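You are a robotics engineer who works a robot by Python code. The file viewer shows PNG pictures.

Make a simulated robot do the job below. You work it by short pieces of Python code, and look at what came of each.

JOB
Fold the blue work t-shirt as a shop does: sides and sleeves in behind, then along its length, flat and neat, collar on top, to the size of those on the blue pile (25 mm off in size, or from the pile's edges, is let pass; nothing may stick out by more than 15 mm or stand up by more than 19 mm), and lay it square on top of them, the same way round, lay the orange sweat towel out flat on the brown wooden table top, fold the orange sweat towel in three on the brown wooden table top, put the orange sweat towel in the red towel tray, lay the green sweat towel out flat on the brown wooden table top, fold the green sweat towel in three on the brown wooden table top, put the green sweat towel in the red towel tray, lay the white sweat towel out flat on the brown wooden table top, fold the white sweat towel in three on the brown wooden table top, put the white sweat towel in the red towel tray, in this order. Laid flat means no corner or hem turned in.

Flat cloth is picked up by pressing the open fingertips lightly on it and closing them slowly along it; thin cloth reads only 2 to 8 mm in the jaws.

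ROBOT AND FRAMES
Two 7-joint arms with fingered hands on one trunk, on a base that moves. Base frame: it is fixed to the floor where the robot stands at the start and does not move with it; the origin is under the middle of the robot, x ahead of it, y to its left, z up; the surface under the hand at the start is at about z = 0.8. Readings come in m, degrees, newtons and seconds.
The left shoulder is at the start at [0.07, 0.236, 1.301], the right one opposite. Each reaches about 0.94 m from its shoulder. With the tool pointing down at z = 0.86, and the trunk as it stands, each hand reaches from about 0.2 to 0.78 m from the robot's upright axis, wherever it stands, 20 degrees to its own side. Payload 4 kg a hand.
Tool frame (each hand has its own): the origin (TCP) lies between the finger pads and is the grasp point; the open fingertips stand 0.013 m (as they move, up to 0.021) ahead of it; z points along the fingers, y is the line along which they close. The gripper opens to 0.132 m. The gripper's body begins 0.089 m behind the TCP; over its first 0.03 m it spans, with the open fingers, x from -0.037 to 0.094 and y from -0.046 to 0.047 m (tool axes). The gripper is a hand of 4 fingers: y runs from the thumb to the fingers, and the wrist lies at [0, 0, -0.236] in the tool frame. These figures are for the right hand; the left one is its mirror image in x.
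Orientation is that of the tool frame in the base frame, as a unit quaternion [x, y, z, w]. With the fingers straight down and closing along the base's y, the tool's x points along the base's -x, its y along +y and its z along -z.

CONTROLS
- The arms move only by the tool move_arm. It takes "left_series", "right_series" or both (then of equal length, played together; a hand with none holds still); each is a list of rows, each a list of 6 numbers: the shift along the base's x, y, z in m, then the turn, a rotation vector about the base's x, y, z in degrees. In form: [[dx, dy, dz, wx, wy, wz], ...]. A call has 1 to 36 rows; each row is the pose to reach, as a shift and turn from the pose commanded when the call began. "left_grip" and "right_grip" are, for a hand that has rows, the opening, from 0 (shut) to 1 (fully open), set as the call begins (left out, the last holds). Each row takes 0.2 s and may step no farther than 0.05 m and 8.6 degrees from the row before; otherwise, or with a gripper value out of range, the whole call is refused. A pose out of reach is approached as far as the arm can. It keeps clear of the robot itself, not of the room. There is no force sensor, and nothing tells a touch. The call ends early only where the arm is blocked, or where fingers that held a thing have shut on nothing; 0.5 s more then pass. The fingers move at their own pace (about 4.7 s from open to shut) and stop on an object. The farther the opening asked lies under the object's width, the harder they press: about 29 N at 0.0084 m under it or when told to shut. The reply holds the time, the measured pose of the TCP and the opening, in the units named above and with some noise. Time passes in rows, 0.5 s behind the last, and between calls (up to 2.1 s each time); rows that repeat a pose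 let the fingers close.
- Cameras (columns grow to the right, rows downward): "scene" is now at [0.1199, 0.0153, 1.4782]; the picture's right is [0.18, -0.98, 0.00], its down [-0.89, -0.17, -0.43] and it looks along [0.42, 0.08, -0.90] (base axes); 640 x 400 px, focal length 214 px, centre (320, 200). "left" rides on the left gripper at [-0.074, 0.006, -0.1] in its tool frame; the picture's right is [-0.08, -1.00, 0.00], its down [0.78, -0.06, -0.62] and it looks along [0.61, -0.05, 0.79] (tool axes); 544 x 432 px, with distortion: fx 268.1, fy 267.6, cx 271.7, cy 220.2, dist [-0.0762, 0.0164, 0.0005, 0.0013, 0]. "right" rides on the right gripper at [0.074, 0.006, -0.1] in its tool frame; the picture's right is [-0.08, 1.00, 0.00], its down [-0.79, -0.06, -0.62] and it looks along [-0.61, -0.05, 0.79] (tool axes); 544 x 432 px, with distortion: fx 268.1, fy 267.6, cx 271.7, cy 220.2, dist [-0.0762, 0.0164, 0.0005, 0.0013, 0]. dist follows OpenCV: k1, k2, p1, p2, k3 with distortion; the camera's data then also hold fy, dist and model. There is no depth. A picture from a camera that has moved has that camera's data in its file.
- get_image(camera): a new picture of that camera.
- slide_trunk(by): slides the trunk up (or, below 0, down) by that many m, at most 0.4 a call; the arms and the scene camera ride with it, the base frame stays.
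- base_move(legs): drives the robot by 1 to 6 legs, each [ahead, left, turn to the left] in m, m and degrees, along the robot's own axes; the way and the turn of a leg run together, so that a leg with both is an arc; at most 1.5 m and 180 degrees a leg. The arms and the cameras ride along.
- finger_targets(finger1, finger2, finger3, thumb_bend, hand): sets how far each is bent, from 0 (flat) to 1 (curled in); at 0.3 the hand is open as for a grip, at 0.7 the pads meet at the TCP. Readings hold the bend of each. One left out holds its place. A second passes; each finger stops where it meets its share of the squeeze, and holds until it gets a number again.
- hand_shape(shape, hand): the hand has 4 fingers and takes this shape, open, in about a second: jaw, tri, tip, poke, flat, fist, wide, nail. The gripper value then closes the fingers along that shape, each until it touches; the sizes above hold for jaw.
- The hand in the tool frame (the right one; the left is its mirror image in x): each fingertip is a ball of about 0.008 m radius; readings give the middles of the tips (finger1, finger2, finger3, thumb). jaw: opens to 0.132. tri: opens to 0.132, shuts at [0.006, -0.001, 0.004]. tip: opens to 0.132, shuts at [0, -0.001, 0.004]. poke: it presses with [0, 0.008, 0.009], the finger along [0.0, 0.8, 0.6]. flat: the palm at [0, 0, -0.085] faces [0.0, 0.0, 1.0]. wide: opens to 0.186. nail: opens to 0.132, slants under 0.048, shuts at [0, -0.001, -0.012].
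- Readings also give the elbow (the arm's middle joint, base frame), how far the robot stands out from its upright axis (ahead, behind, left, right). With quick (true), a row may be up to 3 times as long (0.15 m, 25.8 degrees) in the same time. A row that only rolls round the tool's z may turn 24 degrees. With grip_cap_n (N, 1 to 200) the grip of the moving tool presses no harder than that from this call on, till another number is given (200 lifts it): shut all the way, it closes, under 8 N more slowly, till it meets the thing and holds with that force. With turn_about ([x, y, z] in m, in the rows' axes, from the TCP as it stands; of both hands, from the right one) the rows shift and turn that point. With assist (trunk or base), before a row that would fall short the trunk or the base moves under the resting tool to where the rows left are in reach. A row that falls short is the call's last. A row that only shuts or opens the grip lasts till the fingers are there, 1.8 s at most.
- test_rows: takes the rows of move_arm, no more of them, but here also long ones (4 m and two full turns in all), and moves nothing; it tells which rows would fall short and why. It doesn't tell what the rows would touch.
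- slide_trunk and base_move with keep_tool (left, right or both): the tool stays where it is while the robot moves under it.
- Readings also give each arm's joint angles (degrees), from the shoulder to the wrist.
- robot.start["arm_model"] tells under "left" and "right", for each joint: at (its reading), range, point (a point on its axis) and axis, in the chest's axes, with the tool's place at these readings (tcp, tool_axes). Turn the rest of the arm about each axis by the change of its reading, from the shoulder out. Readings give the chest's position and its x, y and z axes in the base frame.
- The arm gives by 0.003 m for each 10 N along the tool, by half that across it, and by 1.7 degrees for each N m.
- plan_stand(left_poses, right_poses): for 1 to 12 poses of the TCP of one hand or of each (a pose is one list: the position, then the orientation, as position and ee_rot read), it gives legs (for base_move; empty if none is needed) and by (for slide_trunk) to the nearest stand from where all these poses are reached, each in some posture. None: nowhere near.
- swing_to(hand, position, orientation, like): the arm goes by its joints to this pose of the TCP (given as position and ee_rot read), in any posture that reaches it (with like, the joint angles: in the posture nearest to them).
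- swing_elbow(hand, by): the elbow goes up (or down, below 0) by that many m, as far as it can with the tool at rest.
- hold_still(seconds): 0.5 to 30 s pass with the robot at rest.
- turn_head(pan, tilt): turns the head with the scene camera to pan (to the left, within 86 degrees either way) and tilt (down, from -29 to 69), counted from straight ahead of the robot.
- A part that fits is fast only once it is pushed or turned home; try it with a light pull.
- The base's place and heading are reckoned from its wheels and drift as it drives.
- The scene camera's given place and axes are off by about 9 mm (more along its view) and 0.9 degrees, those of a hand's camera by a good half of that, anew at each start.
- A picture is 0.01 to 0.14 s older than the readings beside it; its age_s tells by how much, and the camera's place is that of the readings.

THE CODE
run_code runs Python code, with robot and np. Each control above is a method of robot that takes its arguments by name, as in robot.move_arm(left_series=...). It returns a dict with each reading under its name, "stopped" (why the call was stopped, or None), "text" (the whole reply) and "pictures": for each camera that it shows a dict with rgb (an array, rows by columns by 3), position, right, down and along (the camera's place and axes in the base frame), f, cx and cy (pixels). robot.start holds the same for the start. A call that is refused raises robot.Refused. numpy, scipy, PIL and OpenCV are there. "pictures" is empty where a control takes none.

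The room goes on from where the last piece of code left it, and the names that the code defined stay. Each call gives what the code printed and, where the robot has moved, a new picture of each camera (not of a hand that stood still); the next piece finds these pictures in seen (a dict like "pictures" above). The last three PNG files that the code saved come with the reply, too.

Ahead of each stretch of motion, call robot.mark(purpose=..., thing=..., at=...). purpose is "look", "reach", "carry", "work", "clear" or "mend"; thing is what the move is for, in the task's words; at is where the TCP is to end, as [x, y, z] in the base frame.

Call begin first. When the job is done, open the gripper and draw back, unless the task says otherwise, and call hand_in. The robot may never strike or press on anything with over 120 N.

Request:
begin()

```text
The code runs in /workdir/runs/start0.
clock: 0.0
left_position: [0.3445, 0.4861, 1.099]
left_ee_rot: [-0.003, 1.0, 0.002, 0.002]
left_gripper_width: 0.1319
left_shape: jaw
left_bend: [0.3, 0.3, 0.3, 0.3]
left_fingertips: [[-0.0233, 0.0743, 0.0043], [0.0009, 0.0745, 0.0048], [0.0235, 0.0738, 0.0051], [0.0009, -0.0756, 0.0032]]
left_joint angles: [11.4, 124.0, -15.9, 125.1, -67.6, 25.0, -147.7]
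left_elbow: [0.063, 0.5279, 1.4901]
right_position: [0.5594, 0.0422, 1.1617]
right_ee_rot: [0.001, 1.0, 0.004, 0.001]
right_gripper_width: 0.1319
right_shape: jaw
right_bend: [0.3, 0.3, 0.3, 0.3]
right_fingertips: [[0.0228, 0.0746, 0.0049], [0.0004, 0.0745, 0.0048], [-0.0234, 0.0744, 0.0053], [0.0001, -0.0739, 0.0039]]
right_joint angles: [128.4, -4.0, -120.0, 74.6, -68.3, 45.3, 77.4]
right_elbow: [0.35, -0.184, 1.5031]
trunk travel left (down, up): [-0.78, 0.16]
robot x, y, heading: [0.0034, -0.0018, 0.2]
stands out: [0.61, 0.29, 0.61, 0.3]
chest position: [0.0037, 0.0028, 1.3006]
chest axes: [[1.0, 0.0, -0.0028], [0.0, 1.0, -0.0021], [0.0028, 0.0021, 1.0]]
head pan, tilt: [10.5, 64.5]
at 0 s; pictures: scene, right, left
```

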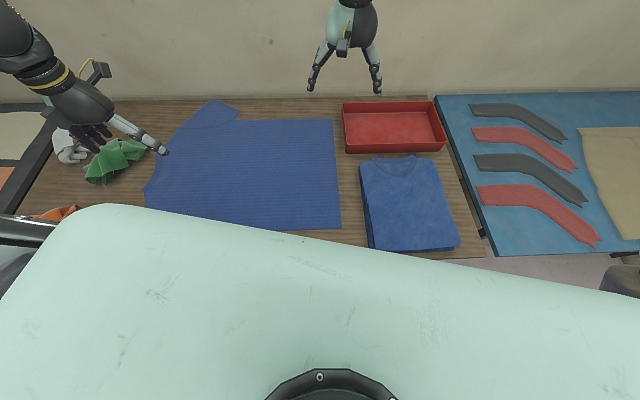

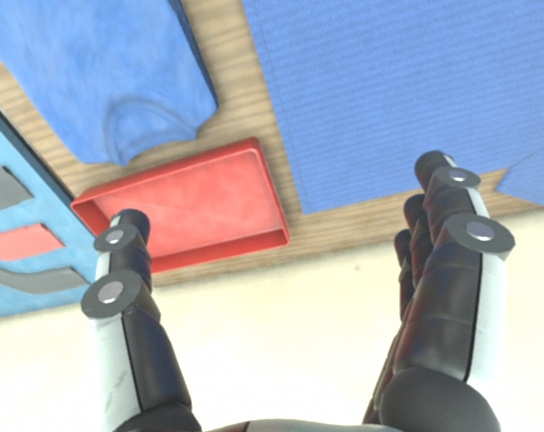

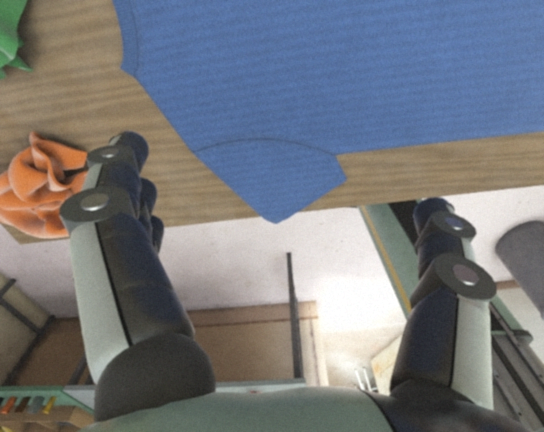

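```python
import numpy as np, cv2, os, time
from PIL import Image
print(os.getcwd())
S=robot.start
for k,v in S.items():
    if k not in('pictures','text'): print(k, v)
for c,p in S['pictures'].items():
    print(c,{k:(v if k!='rgb' else v.shape) for k,v in p.items()})
im=S['pictures']['scene']['rgb']
Image.fromarray(im).resize((1920,1200),Image.LANCZOS).save('s0.png')
print([m for m in dir(robot) if not m.startswith('_')])
```

```text
/workdir/runs/start0
stopped None
clock 0.0
left_position [0.3445, 0.4861, 1.099]
left_ee_rot [-0.003, 1.0, 0.002, 0.002]
left_gripper_width 0.1319
left_shape jaw
left_bend [0.3, 0.3, 0.3, 0.3]
left_fingertips [[-0.0233, 0.0743, 0.0043], [0.0009, 0.0745, 0.0048], [0.0235, 0.0738, 0.0051], [0.0009, -0.0756, 0.0032]]
left_joint angles [11.4, 124.0, -15.9, 125.1, -67.6, 25.0, -147.7]
left_elbow [0.063, 0.5279, 1.4901]
right_position [0.5594, 0.0422, 1.1617]
right_ee_rot [0.001, 1.0, 0.004, 0.001]
right_gripper_width 0.1319
right_shape jaw
right_bend [0.3, 0.3, 0.3, 0.3]
right_fingertips [[0.0228, 0.0746, 0.0049], [0.0004, 0.0745, 0.0048], [-0.0234, 0.0744, 0.0053], [0.0001, -0.0739, 0.0039]]
right_joint angles [128.4, -4.0, -120.0, 74.6, -68.3, 45.3, 77.4]
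right_elbow [0.35, -0.184, 1.5031]
trunk travel left (down, up) [-0.78, 0.16]
robot x, y, heading [0.0034, -0.0018, 0.2]
stands out [0.61, 0.29, 0.61, 0.3]
chest position [0.0037, 0.0028, 1.3006]
chest axes [[1.0, 0.0, -0.0028], [0.0, 1.0, -0.0021], [0.0028, 0.0021, 1.0]]
head pan, tilt [10.5, 64.5]
arm_model {'left': {'at': [11.4, 124.03, -15.89, 125.08, -67.61, 25.01, -147.66], 'range': [[-66.0, 170.0], [-23.0, 147.0], [-147.0, 147.0], [2.0, 144.0], [-84.0, 84.0], [-115.0, 115.0], [-172.0, 172.0]], 'point': [[0.0663, 0.1596, 0.0008], [0.0663, 0.2328, 0.0009], [0.0546, 0.3191, 0.0583], [0.0584, 0.5251, 0.1911], [0.3178, 0.451, 0.1094], [0.3361, 0.4797, 0.0387], [0.3366, 0.4802, -0.0163]], 'axis': [[0.0, -1.0, -0.0021], [0.9797, -0.0004, 0.2004], [0.1121, -0.8276, -0.5499], [-0.1085, 0.5399, -0.8347], [-0.4759, -0.7654, -0.4332], [-0.8483, 0.5295, -0.0035], [-0.0091, -0.008, 0.9999]], 'slides': [False, False, False, False, False, False, False], 'tcp': [0.3382, 0.4816, -0.1977], 'tool_axes': [[-0.9999, -0.0064, -0.0092], [-0.0064, 0.9999, 0.0079], [0.0091, 0.008, -0.9999]]}, 'right': {'at': [128.4, -4.02, -120.02, 74.58, -68.33, 45.26, 77.36], 'range': [[-66.0, 170.0], [-23.0, 147.0], [-147.0, 147.0], [2.0, 144.0], [-84.0, 84.0], [-115.0, 115.0], [-172.0, 172.0]], 'point': [[0.0663, -0.1649, 0.0001], [0.0663, -0.2382, 0.0], [0.1476, -0.231, 0.0648], [0.3456, -0.1872, 0.2026], [0.4965, 0.0464, 0.1559], [0.5512, 0.0348, 0.1009], [0.5516, 0.0354, 0.0459]], 'axis': [[0.0, -1.0, -0.0021], [0.6234, 0.0016, -0.7819], [0.78, 0.0688, 0.622], [-0.5672, 0.4977, 0.6562], [0.6817, -0.1636, 0.7132], [0.2201, 0.9754, 0.0133], [0.007, 0.012, -0.9999]], 'slides': [False, False, False, False, False, False, False], 'tcp': [0.5529, 0.0376, -0.1354], 'tool_axes': [[-1.0, 0.0014, -0.0069], [0.0013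, 0.9999, 0.0121], [0.007, 0.012, -0.9999]]}}
scene {'position': array([0.1199, 0.0153, 1.4782]), 'right': array([ 0.1827, -0.9832,  0.0015]), 'down': array([-0.8884, -0.1658, -0.4281]), 'along': array([ 0.4212,  0.0769, -0.9037]), 'f': 214.5, 'cx': 320.0, 'cy': 200.0, 'age_s': 0.114, 'rgb': (400, 640, 3)}
right {'position': array([0.4853, 0.0473, 1.261 ]), 'right': array([0.0788, 0.9969, 0.0076]), 'down': array([ 0.7847, -0.0668,  0.6163]), 'along': array([ 0.6149, -0.0426, -0.7875]), 'f': 268.1, 'cx': 271.7, 'cy': 220.2, 'fy': 267.6, 'dist': array([-0.0762,  0.0164,  0.0005,  0.0013,  0.    ]), 'model': 'radial', 'age_s': 0.116, 'rgb': (432, 544, 3)}
left {'position': array([0.4175, 0.4918, 1.1981]), 'right': array([ 0.0841, -0.9965, -0.0032]), 'down': array([-0.7858, -0.0682,  0.6147]), 'along': array([-0.6127, -0.0492, -0.7888]), 'f': 268.1, 'cx': 271.7, 'cy': 220.2, 'fy': 267.6, 'dist': array([-0.0762,  0.0164,  0.0005,  0.0013,  0.    ]), 'model': 'radial', 'age_s': 0.107, 'rgb': (432, 544, 3)}
['Refused', 'start']
at 0 s; pictures: s0.png
```

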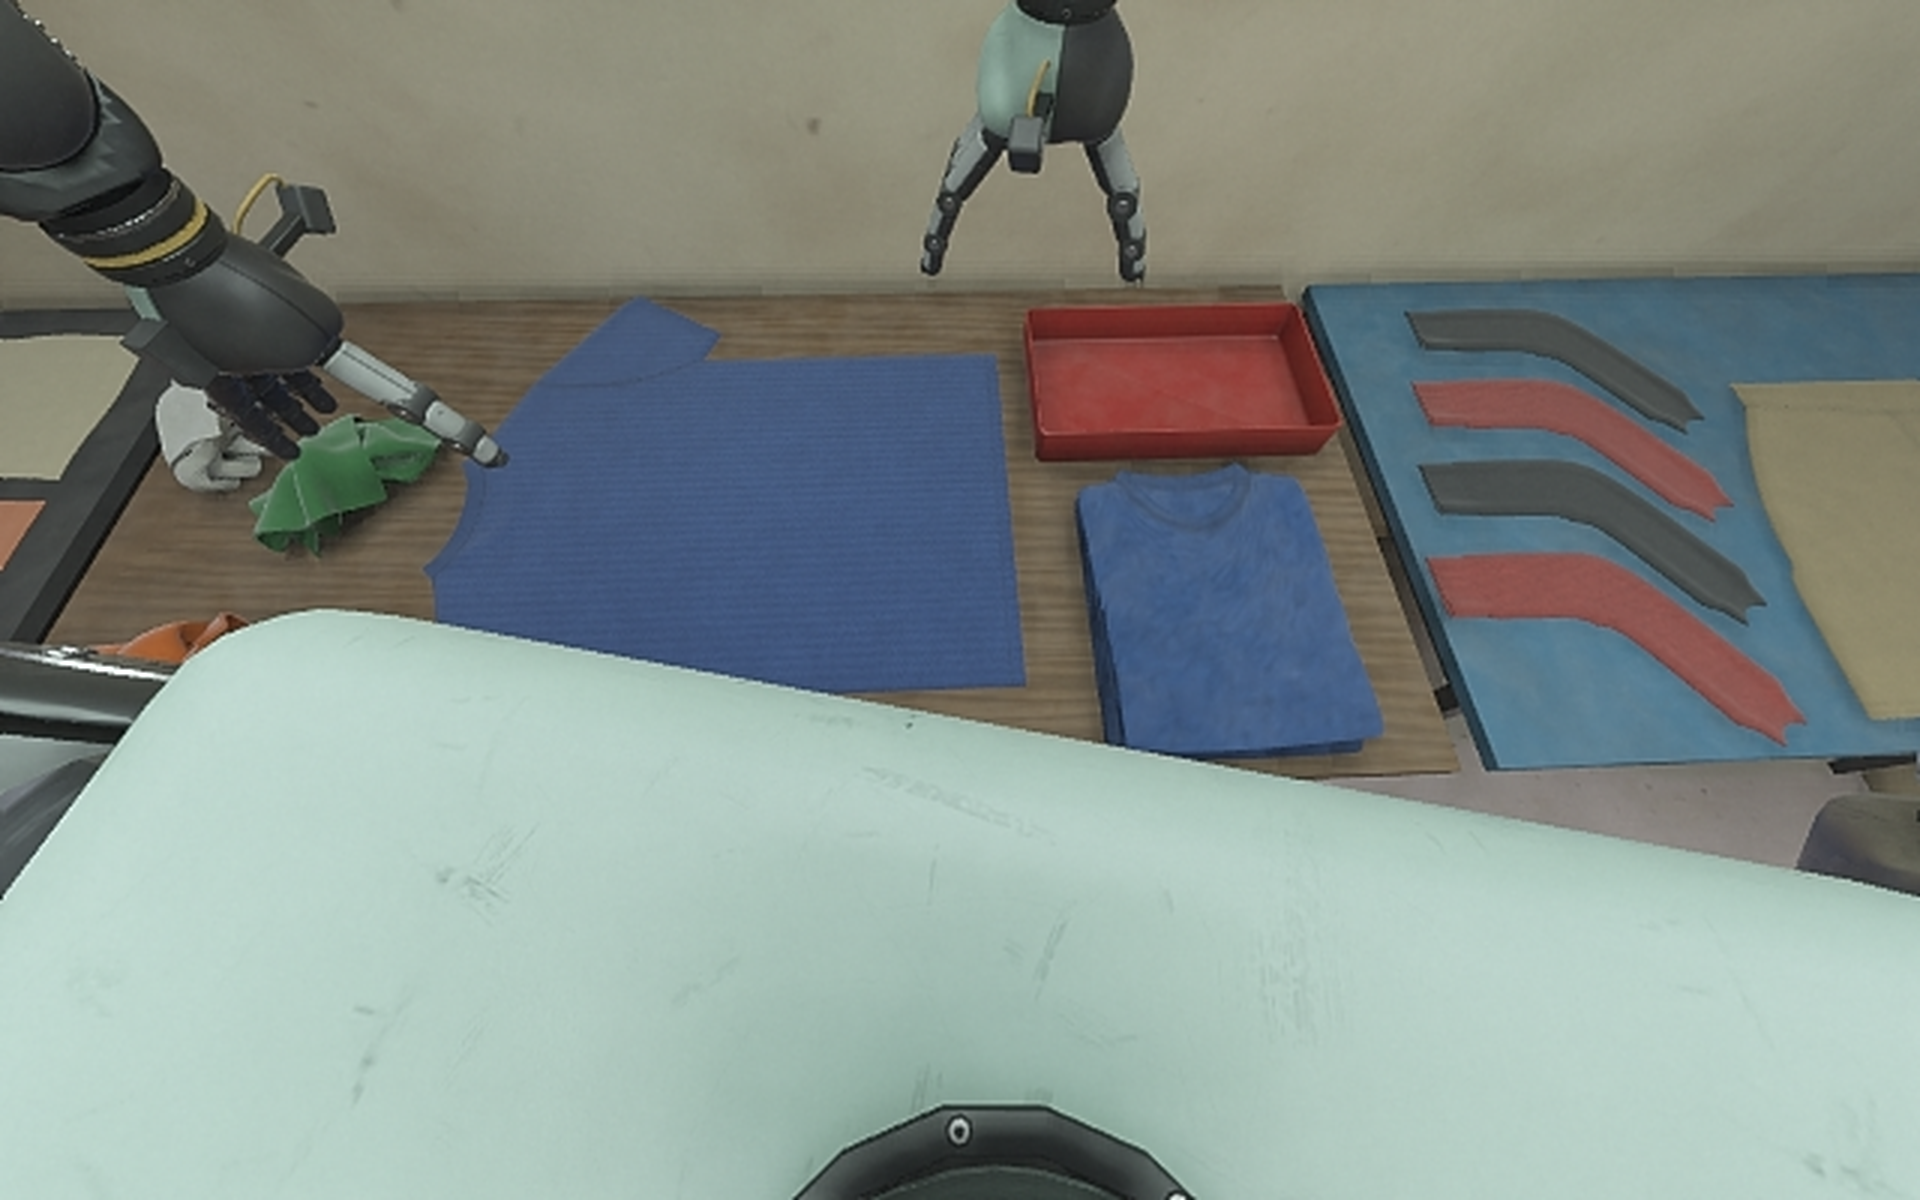

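```python
from scipy.spatial.transform import Rotation as Rot
def KD(p):
    K=np.array([[p['f'],0,p['cx']],[0,p.get('fy',p['f']),p['cy']],[0,0,1.]])
    return K, np.array(p.get('dist',np.zeros(5)),float)
def Rm(p): return np.array([p['right'],p['down'],p['along']])
def proj(p,X):
    X=np.atleast_2d(np.array(X,float)); c=(X-p['position'])@Rm(p).T
    K,d=KD(p)
    z=np.maximum(c[:,2],1e-6); x=c[:,0]/z; y=c[:,1]/z; r2=x*x+y*y
    k1,k2,p1,p2,k3=d
    rad=1+k1*r2+k2*r2*r2+k3*r2**3
    xd=x*rad+2*p1*x*y+p2*(r2+2*x*x); yd=y*rad+p1*(r2+2*y*y)+2*p2*x*y
    uv=np.stack([K[0,0]*xd+K[0,2],K[1,1]*yd+K[1,2]],1)
    uv[(c[:,2]<=0.01)]=-1e4
    return uv
def ray(p,uv):
    K,d=KD(p)
    n=cv2.undistortPoints(np.array(uv,float).reshape(-1,1,2),K,d).reshape(-1,2)
    D=np.c_[n,np.ones(len(n))]@Rm(p)
    return D/np.linalg.norm(D,axis=1,keepdims=True)
def back(p,uv,z=0.8):
    D=ray(p,uv); t=(z-p['position'][2])/D[:,2]
    return p['position']+D*t[:,None]
def tri(obs):
    A=np.zeros((3,3));b=np.zeros(3)
    for p,uv in obs:
        d=ray(p,uv)[0]; M=np.eye(3)-np.outer(d,d); A+=M; b+=M@p['position']
    X=np.linalg.solve(A,b)
    return X,[np.round(proj(p,X)[0]-uv,1) for p,uv in obs]
def top(p,name=None,z=0.8,xr=(0.1,1.0),yr=(-0.6,1.1),s=1000,grid=0.1,marks=()):
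    xs=xr[1]-np.arange(int((xr[1]-xr[0])*s))/s; ys=yr[1]-np.arange(int((yr[1]-yr[0])*s))/s
    YY,XX=np.meshgrid(ys,xs)
    uv=proj(p,np.c_[XX.ravel(),YY.ravel(),np.full(XX.size,z)]).astype(np.float32)
    im=cv2.remap(np.ascontiguousarray(p['rgb']),uv[:,0].reshape(XX.shape),uv[:,1].reshape(XX.shape),cv2.INTER_CUBIC)
    raw=im.copy()
    if grid:
        ov=im.copy()
        for x in np.arange(np.ceil(xr[0]/grid-1e-6)*grid,xr[1],grid):
            r=int(round((xr[1]-x)*s)); cv2.line(ov,(0,r),(im.shape[1],r),(255,255,0),1)
        for y in np.arange(np.ceil(yr[0]/grid-1e-6)*grid,yr[1],grid):
            c=int(round((yr[1]-y)*s)); cv2.line(ov,(c,0),(c,im.shape[0]),(255,255,0),1)
        im=cv2.addWeighted(ov,0.35,im,0.65,0)
        for x in np.arange(np.ceil(xr[0]/grid-1e-6)*grid,xr[1],grid):
            r=int(round((xr[1]-x)*s)); cv2.putText(im,'%.2f'%x,(2,r-2),0,0.45,(255,255,255),1)
        for y in np.arange(np.ceil(yr[0]/grid-1e-6)*grid,yr[1],grid):
            c=int(round((yr[1]-y)*s)); cv2.putText(im,'%.2f'%y,(c+2,12),0,0.45,(255,255,255),1)
    for m in marks:
        cv2.circle(im,(int(round((yr[1]-m[1])*s)),int(round((xr[1]-m[0])*s))),4,(255,0,255),1)
    if name: Image.fromarray(im).save(name)
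    return raw
def zoom(p,name,box=None,k=3):
    im=Image.fromarray(p['rgb'])
    if box: im=im.crop(box)
    im.resize((im.width*k,im.height*k),Image.BICUBIC).save(name)
P0=S['pictures']
for c in P0: top(P0[c],'t_%s.png'%c)
print(tri([(P0['scene'],(997/3-.33,354/3-.33)),(P0['right'],(303,214))]))
print(tri([(P0['scene'],(719/3-.33,333/3-.33)),(P0['right'],(497,190))]))
print(tri([(P0['scene'],(426/3-.33,570/3-.33)),(P0['left'],(121,67))]))
```

```text
(array([0.84826355, 0.09420839, 0.78111683]), [array([0.4, 0. ]), array([ 0.8, -0.1])])
(array([0.80564554, 0.50532909, 0.79326828]), [array([-0.4, -0.8]), array([-1.2, -1.2])])
(array([0.35358859, 0.68418846, 0.81978298]), [array([ 1. , -0.2]), array([-1.4,  1.5])])
at 0 s; pictures: t_scene.png, t_right.png, t_left.png
```

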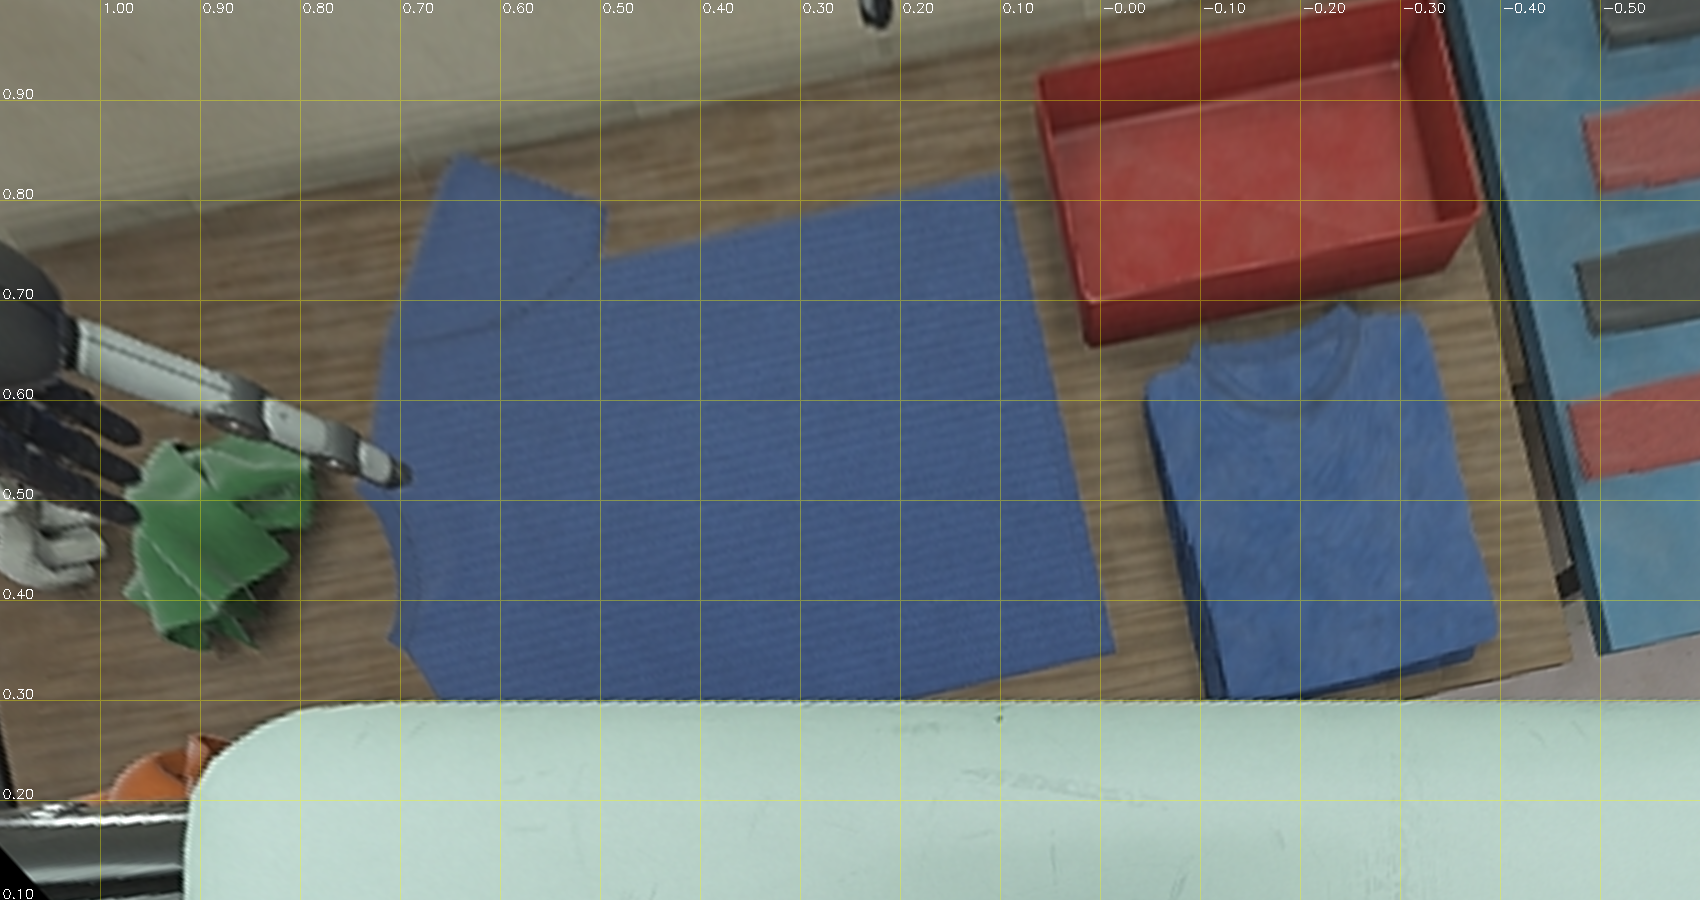

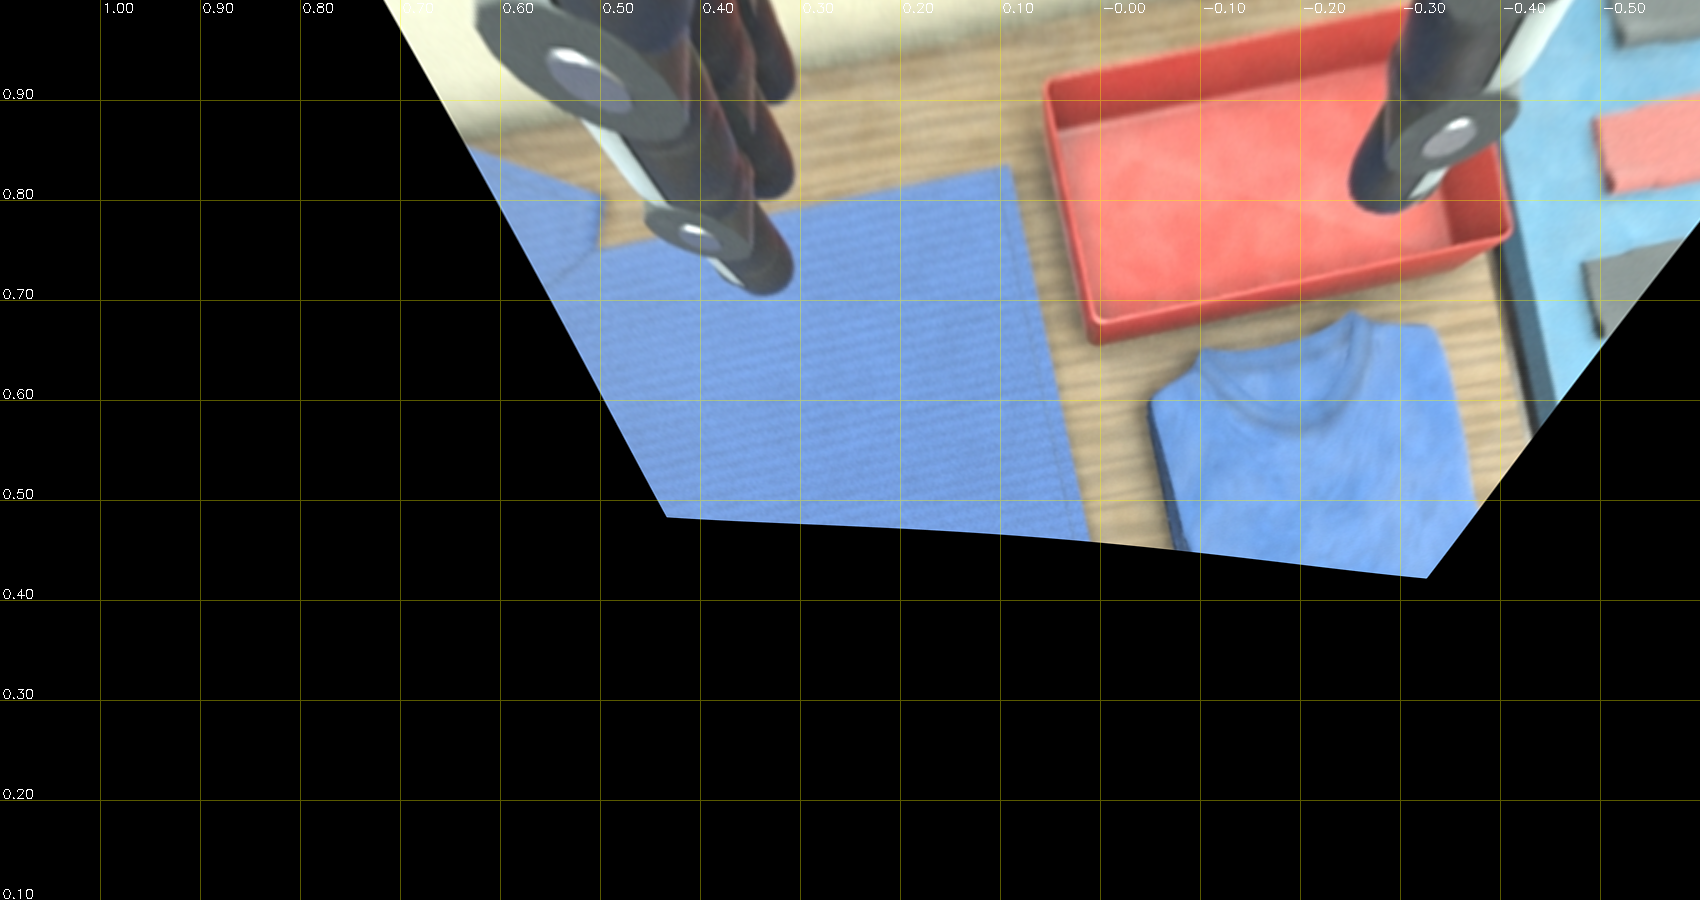

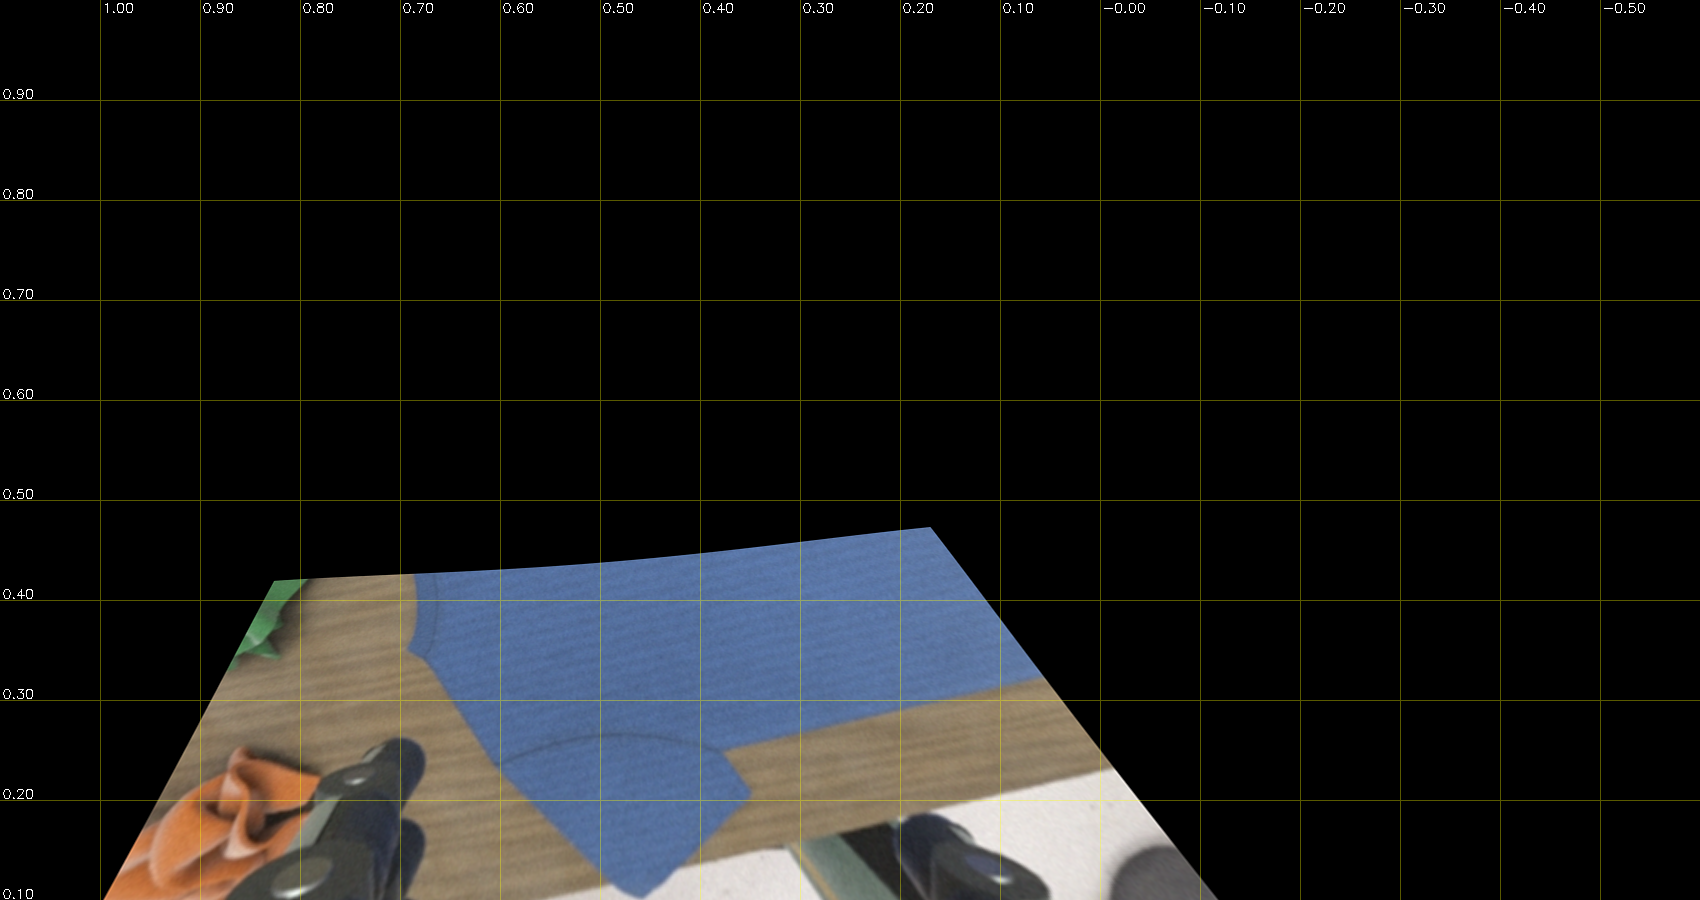

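```python
zoom(P0['left'],'l0.png',k=3); zoom(P0['right'],'r0.png',k=3)
```

```text
at 0 s; pictures: l0.png, r0.png
```

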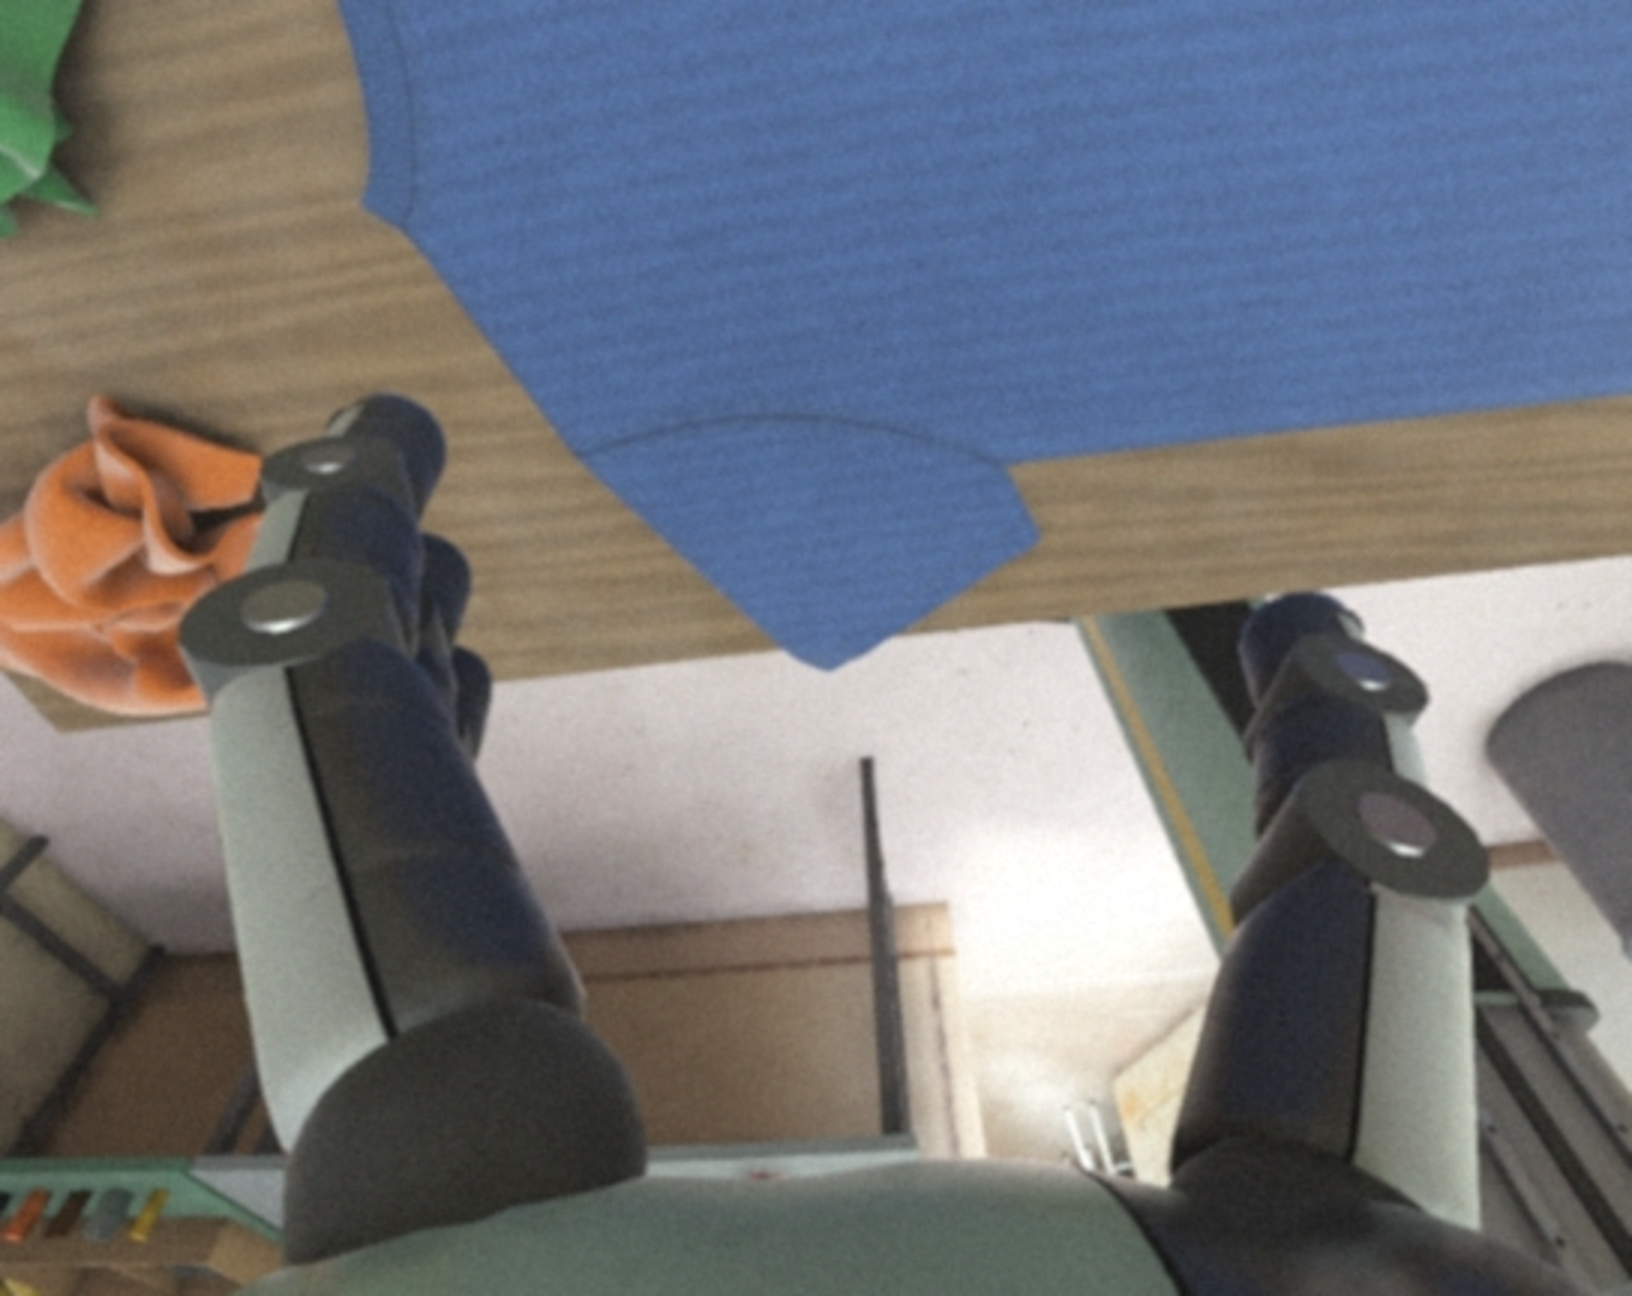

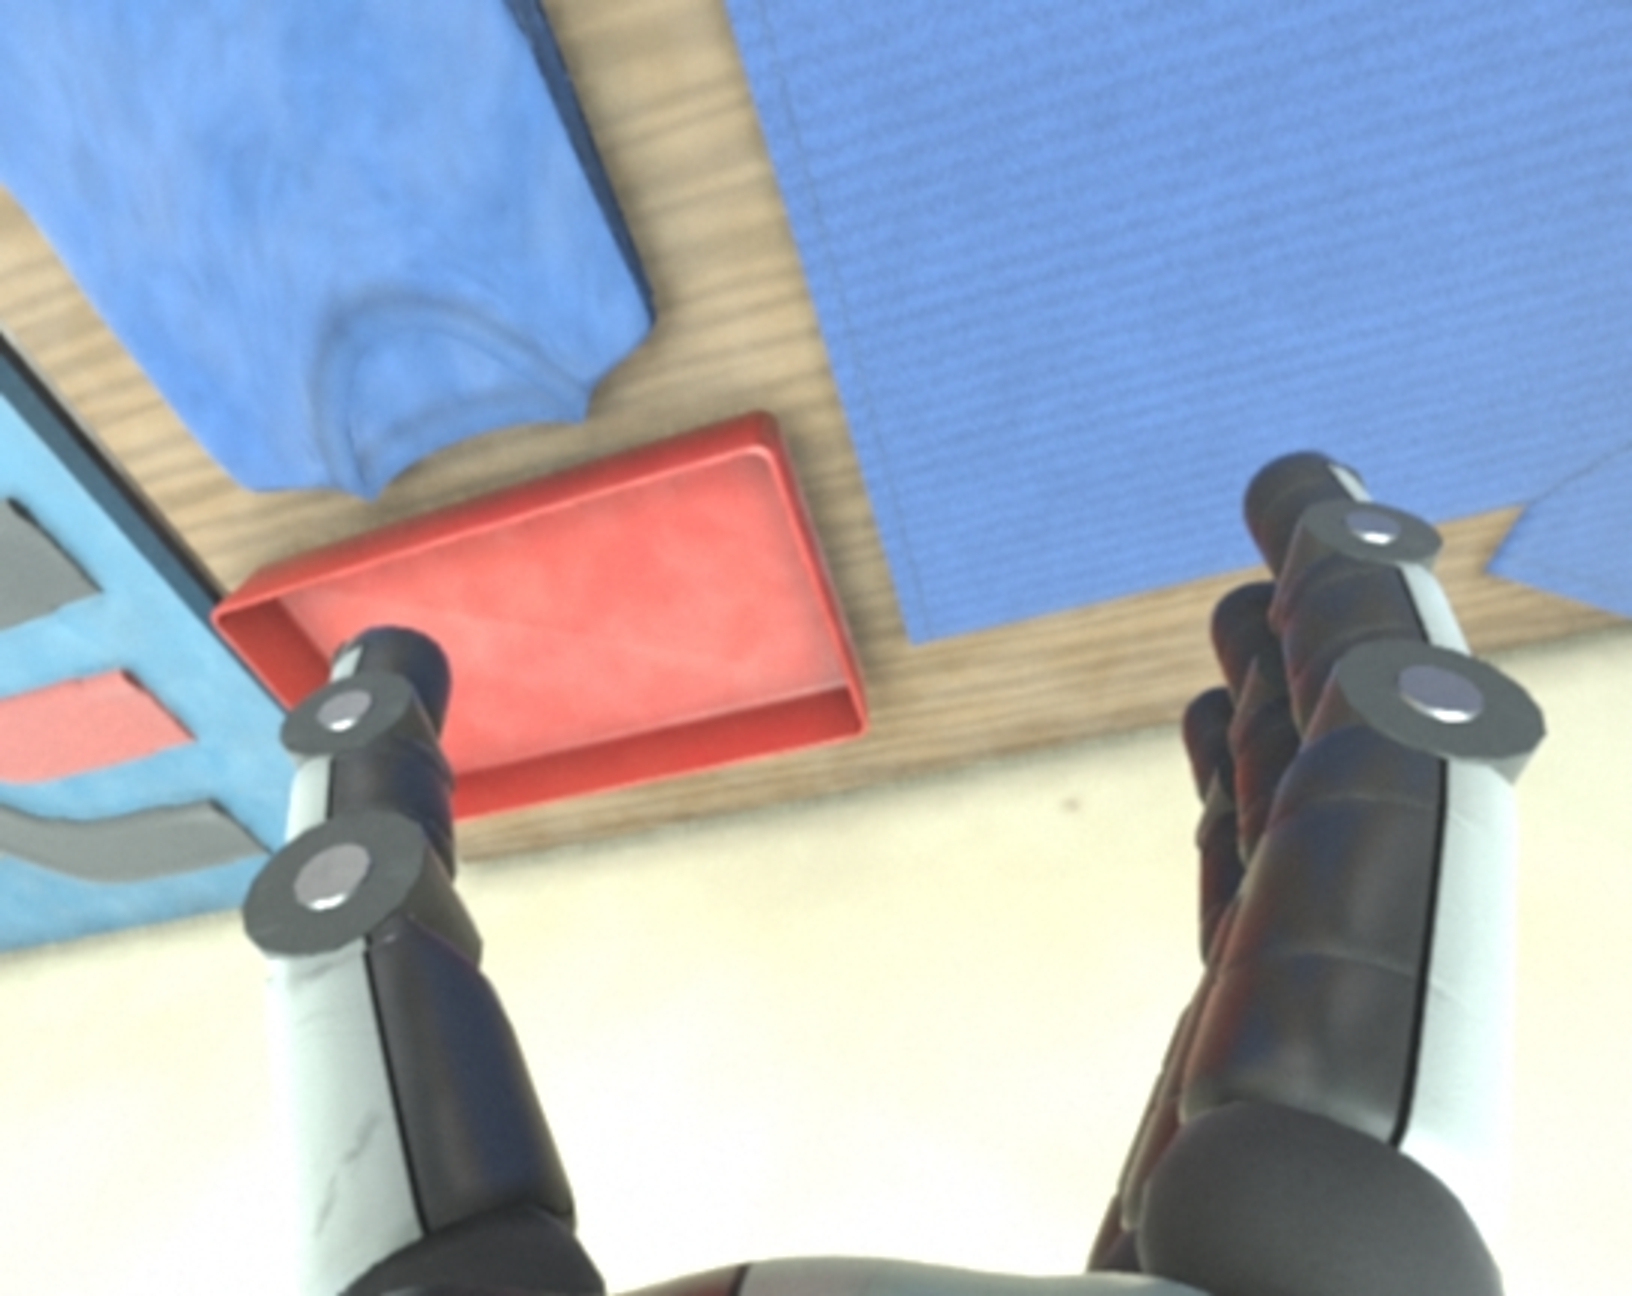

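```python
def tips(r,h):
    R=Rot.from_quat(r[h+'_ee_rot']); return np.array(r[h+'_position'])+R.apply(np.array(r[h+'_fingertips']))
def zoomm(p,name,box,k,pts=(),rad=None,step=10):
    im=np.array(Image.fromarray(p['rgb']).crop(box).resize(((box[2]-box[0])*k,(box[3]-box[1])*k),Image.BICUBIC))
    for X in pts:
        uv=proj(p,X)[0]; c=((uv-np.array(box[:2])+0.5)*k-0.5)
        d=(np.array(X)-p['position'])@p['along']
        cv2.circle(im,(int(round(c[0])),int(round(c[1]))),int(round((rad or 0.002)/d*p['f']*k)),(255,0,255),1)
    for u in range((box[0]//step+1)*step,box[2],step):
        c=int((u-box[0]+0.5)*k); cv2.line(im,(c,0),(c,6),(255,255,0),1); cv2.putText(im,str(u),(c-10,18),0,0.35,(255,255,0),1)
    for v in range((box[1]//step+1)*step,box[3],step):
        c=int((v-box[1]+0.5)*k); cv2.line(im,(0,c),(6,c),(255,255,0),1); cv2.putText(im,str(v),(8,c+4),0,0.35,(255,255,0),1)
    Image.fromarray(im).save(name)
zoomm(P0['scene'],'a.png',(290,50,490,270),6,tips(S,'right'),0.008)
zoomm(P0['scene'],'b.png',(40,80,260,220),6,tips(S,'left'),0.008)
zoomm(P0['right'],'c.png',(0,0,544,300),3,tips(S,'right'),0.008,step=20)
```

```text
at 0 s; pictures: a.png, b.png, c.png
```

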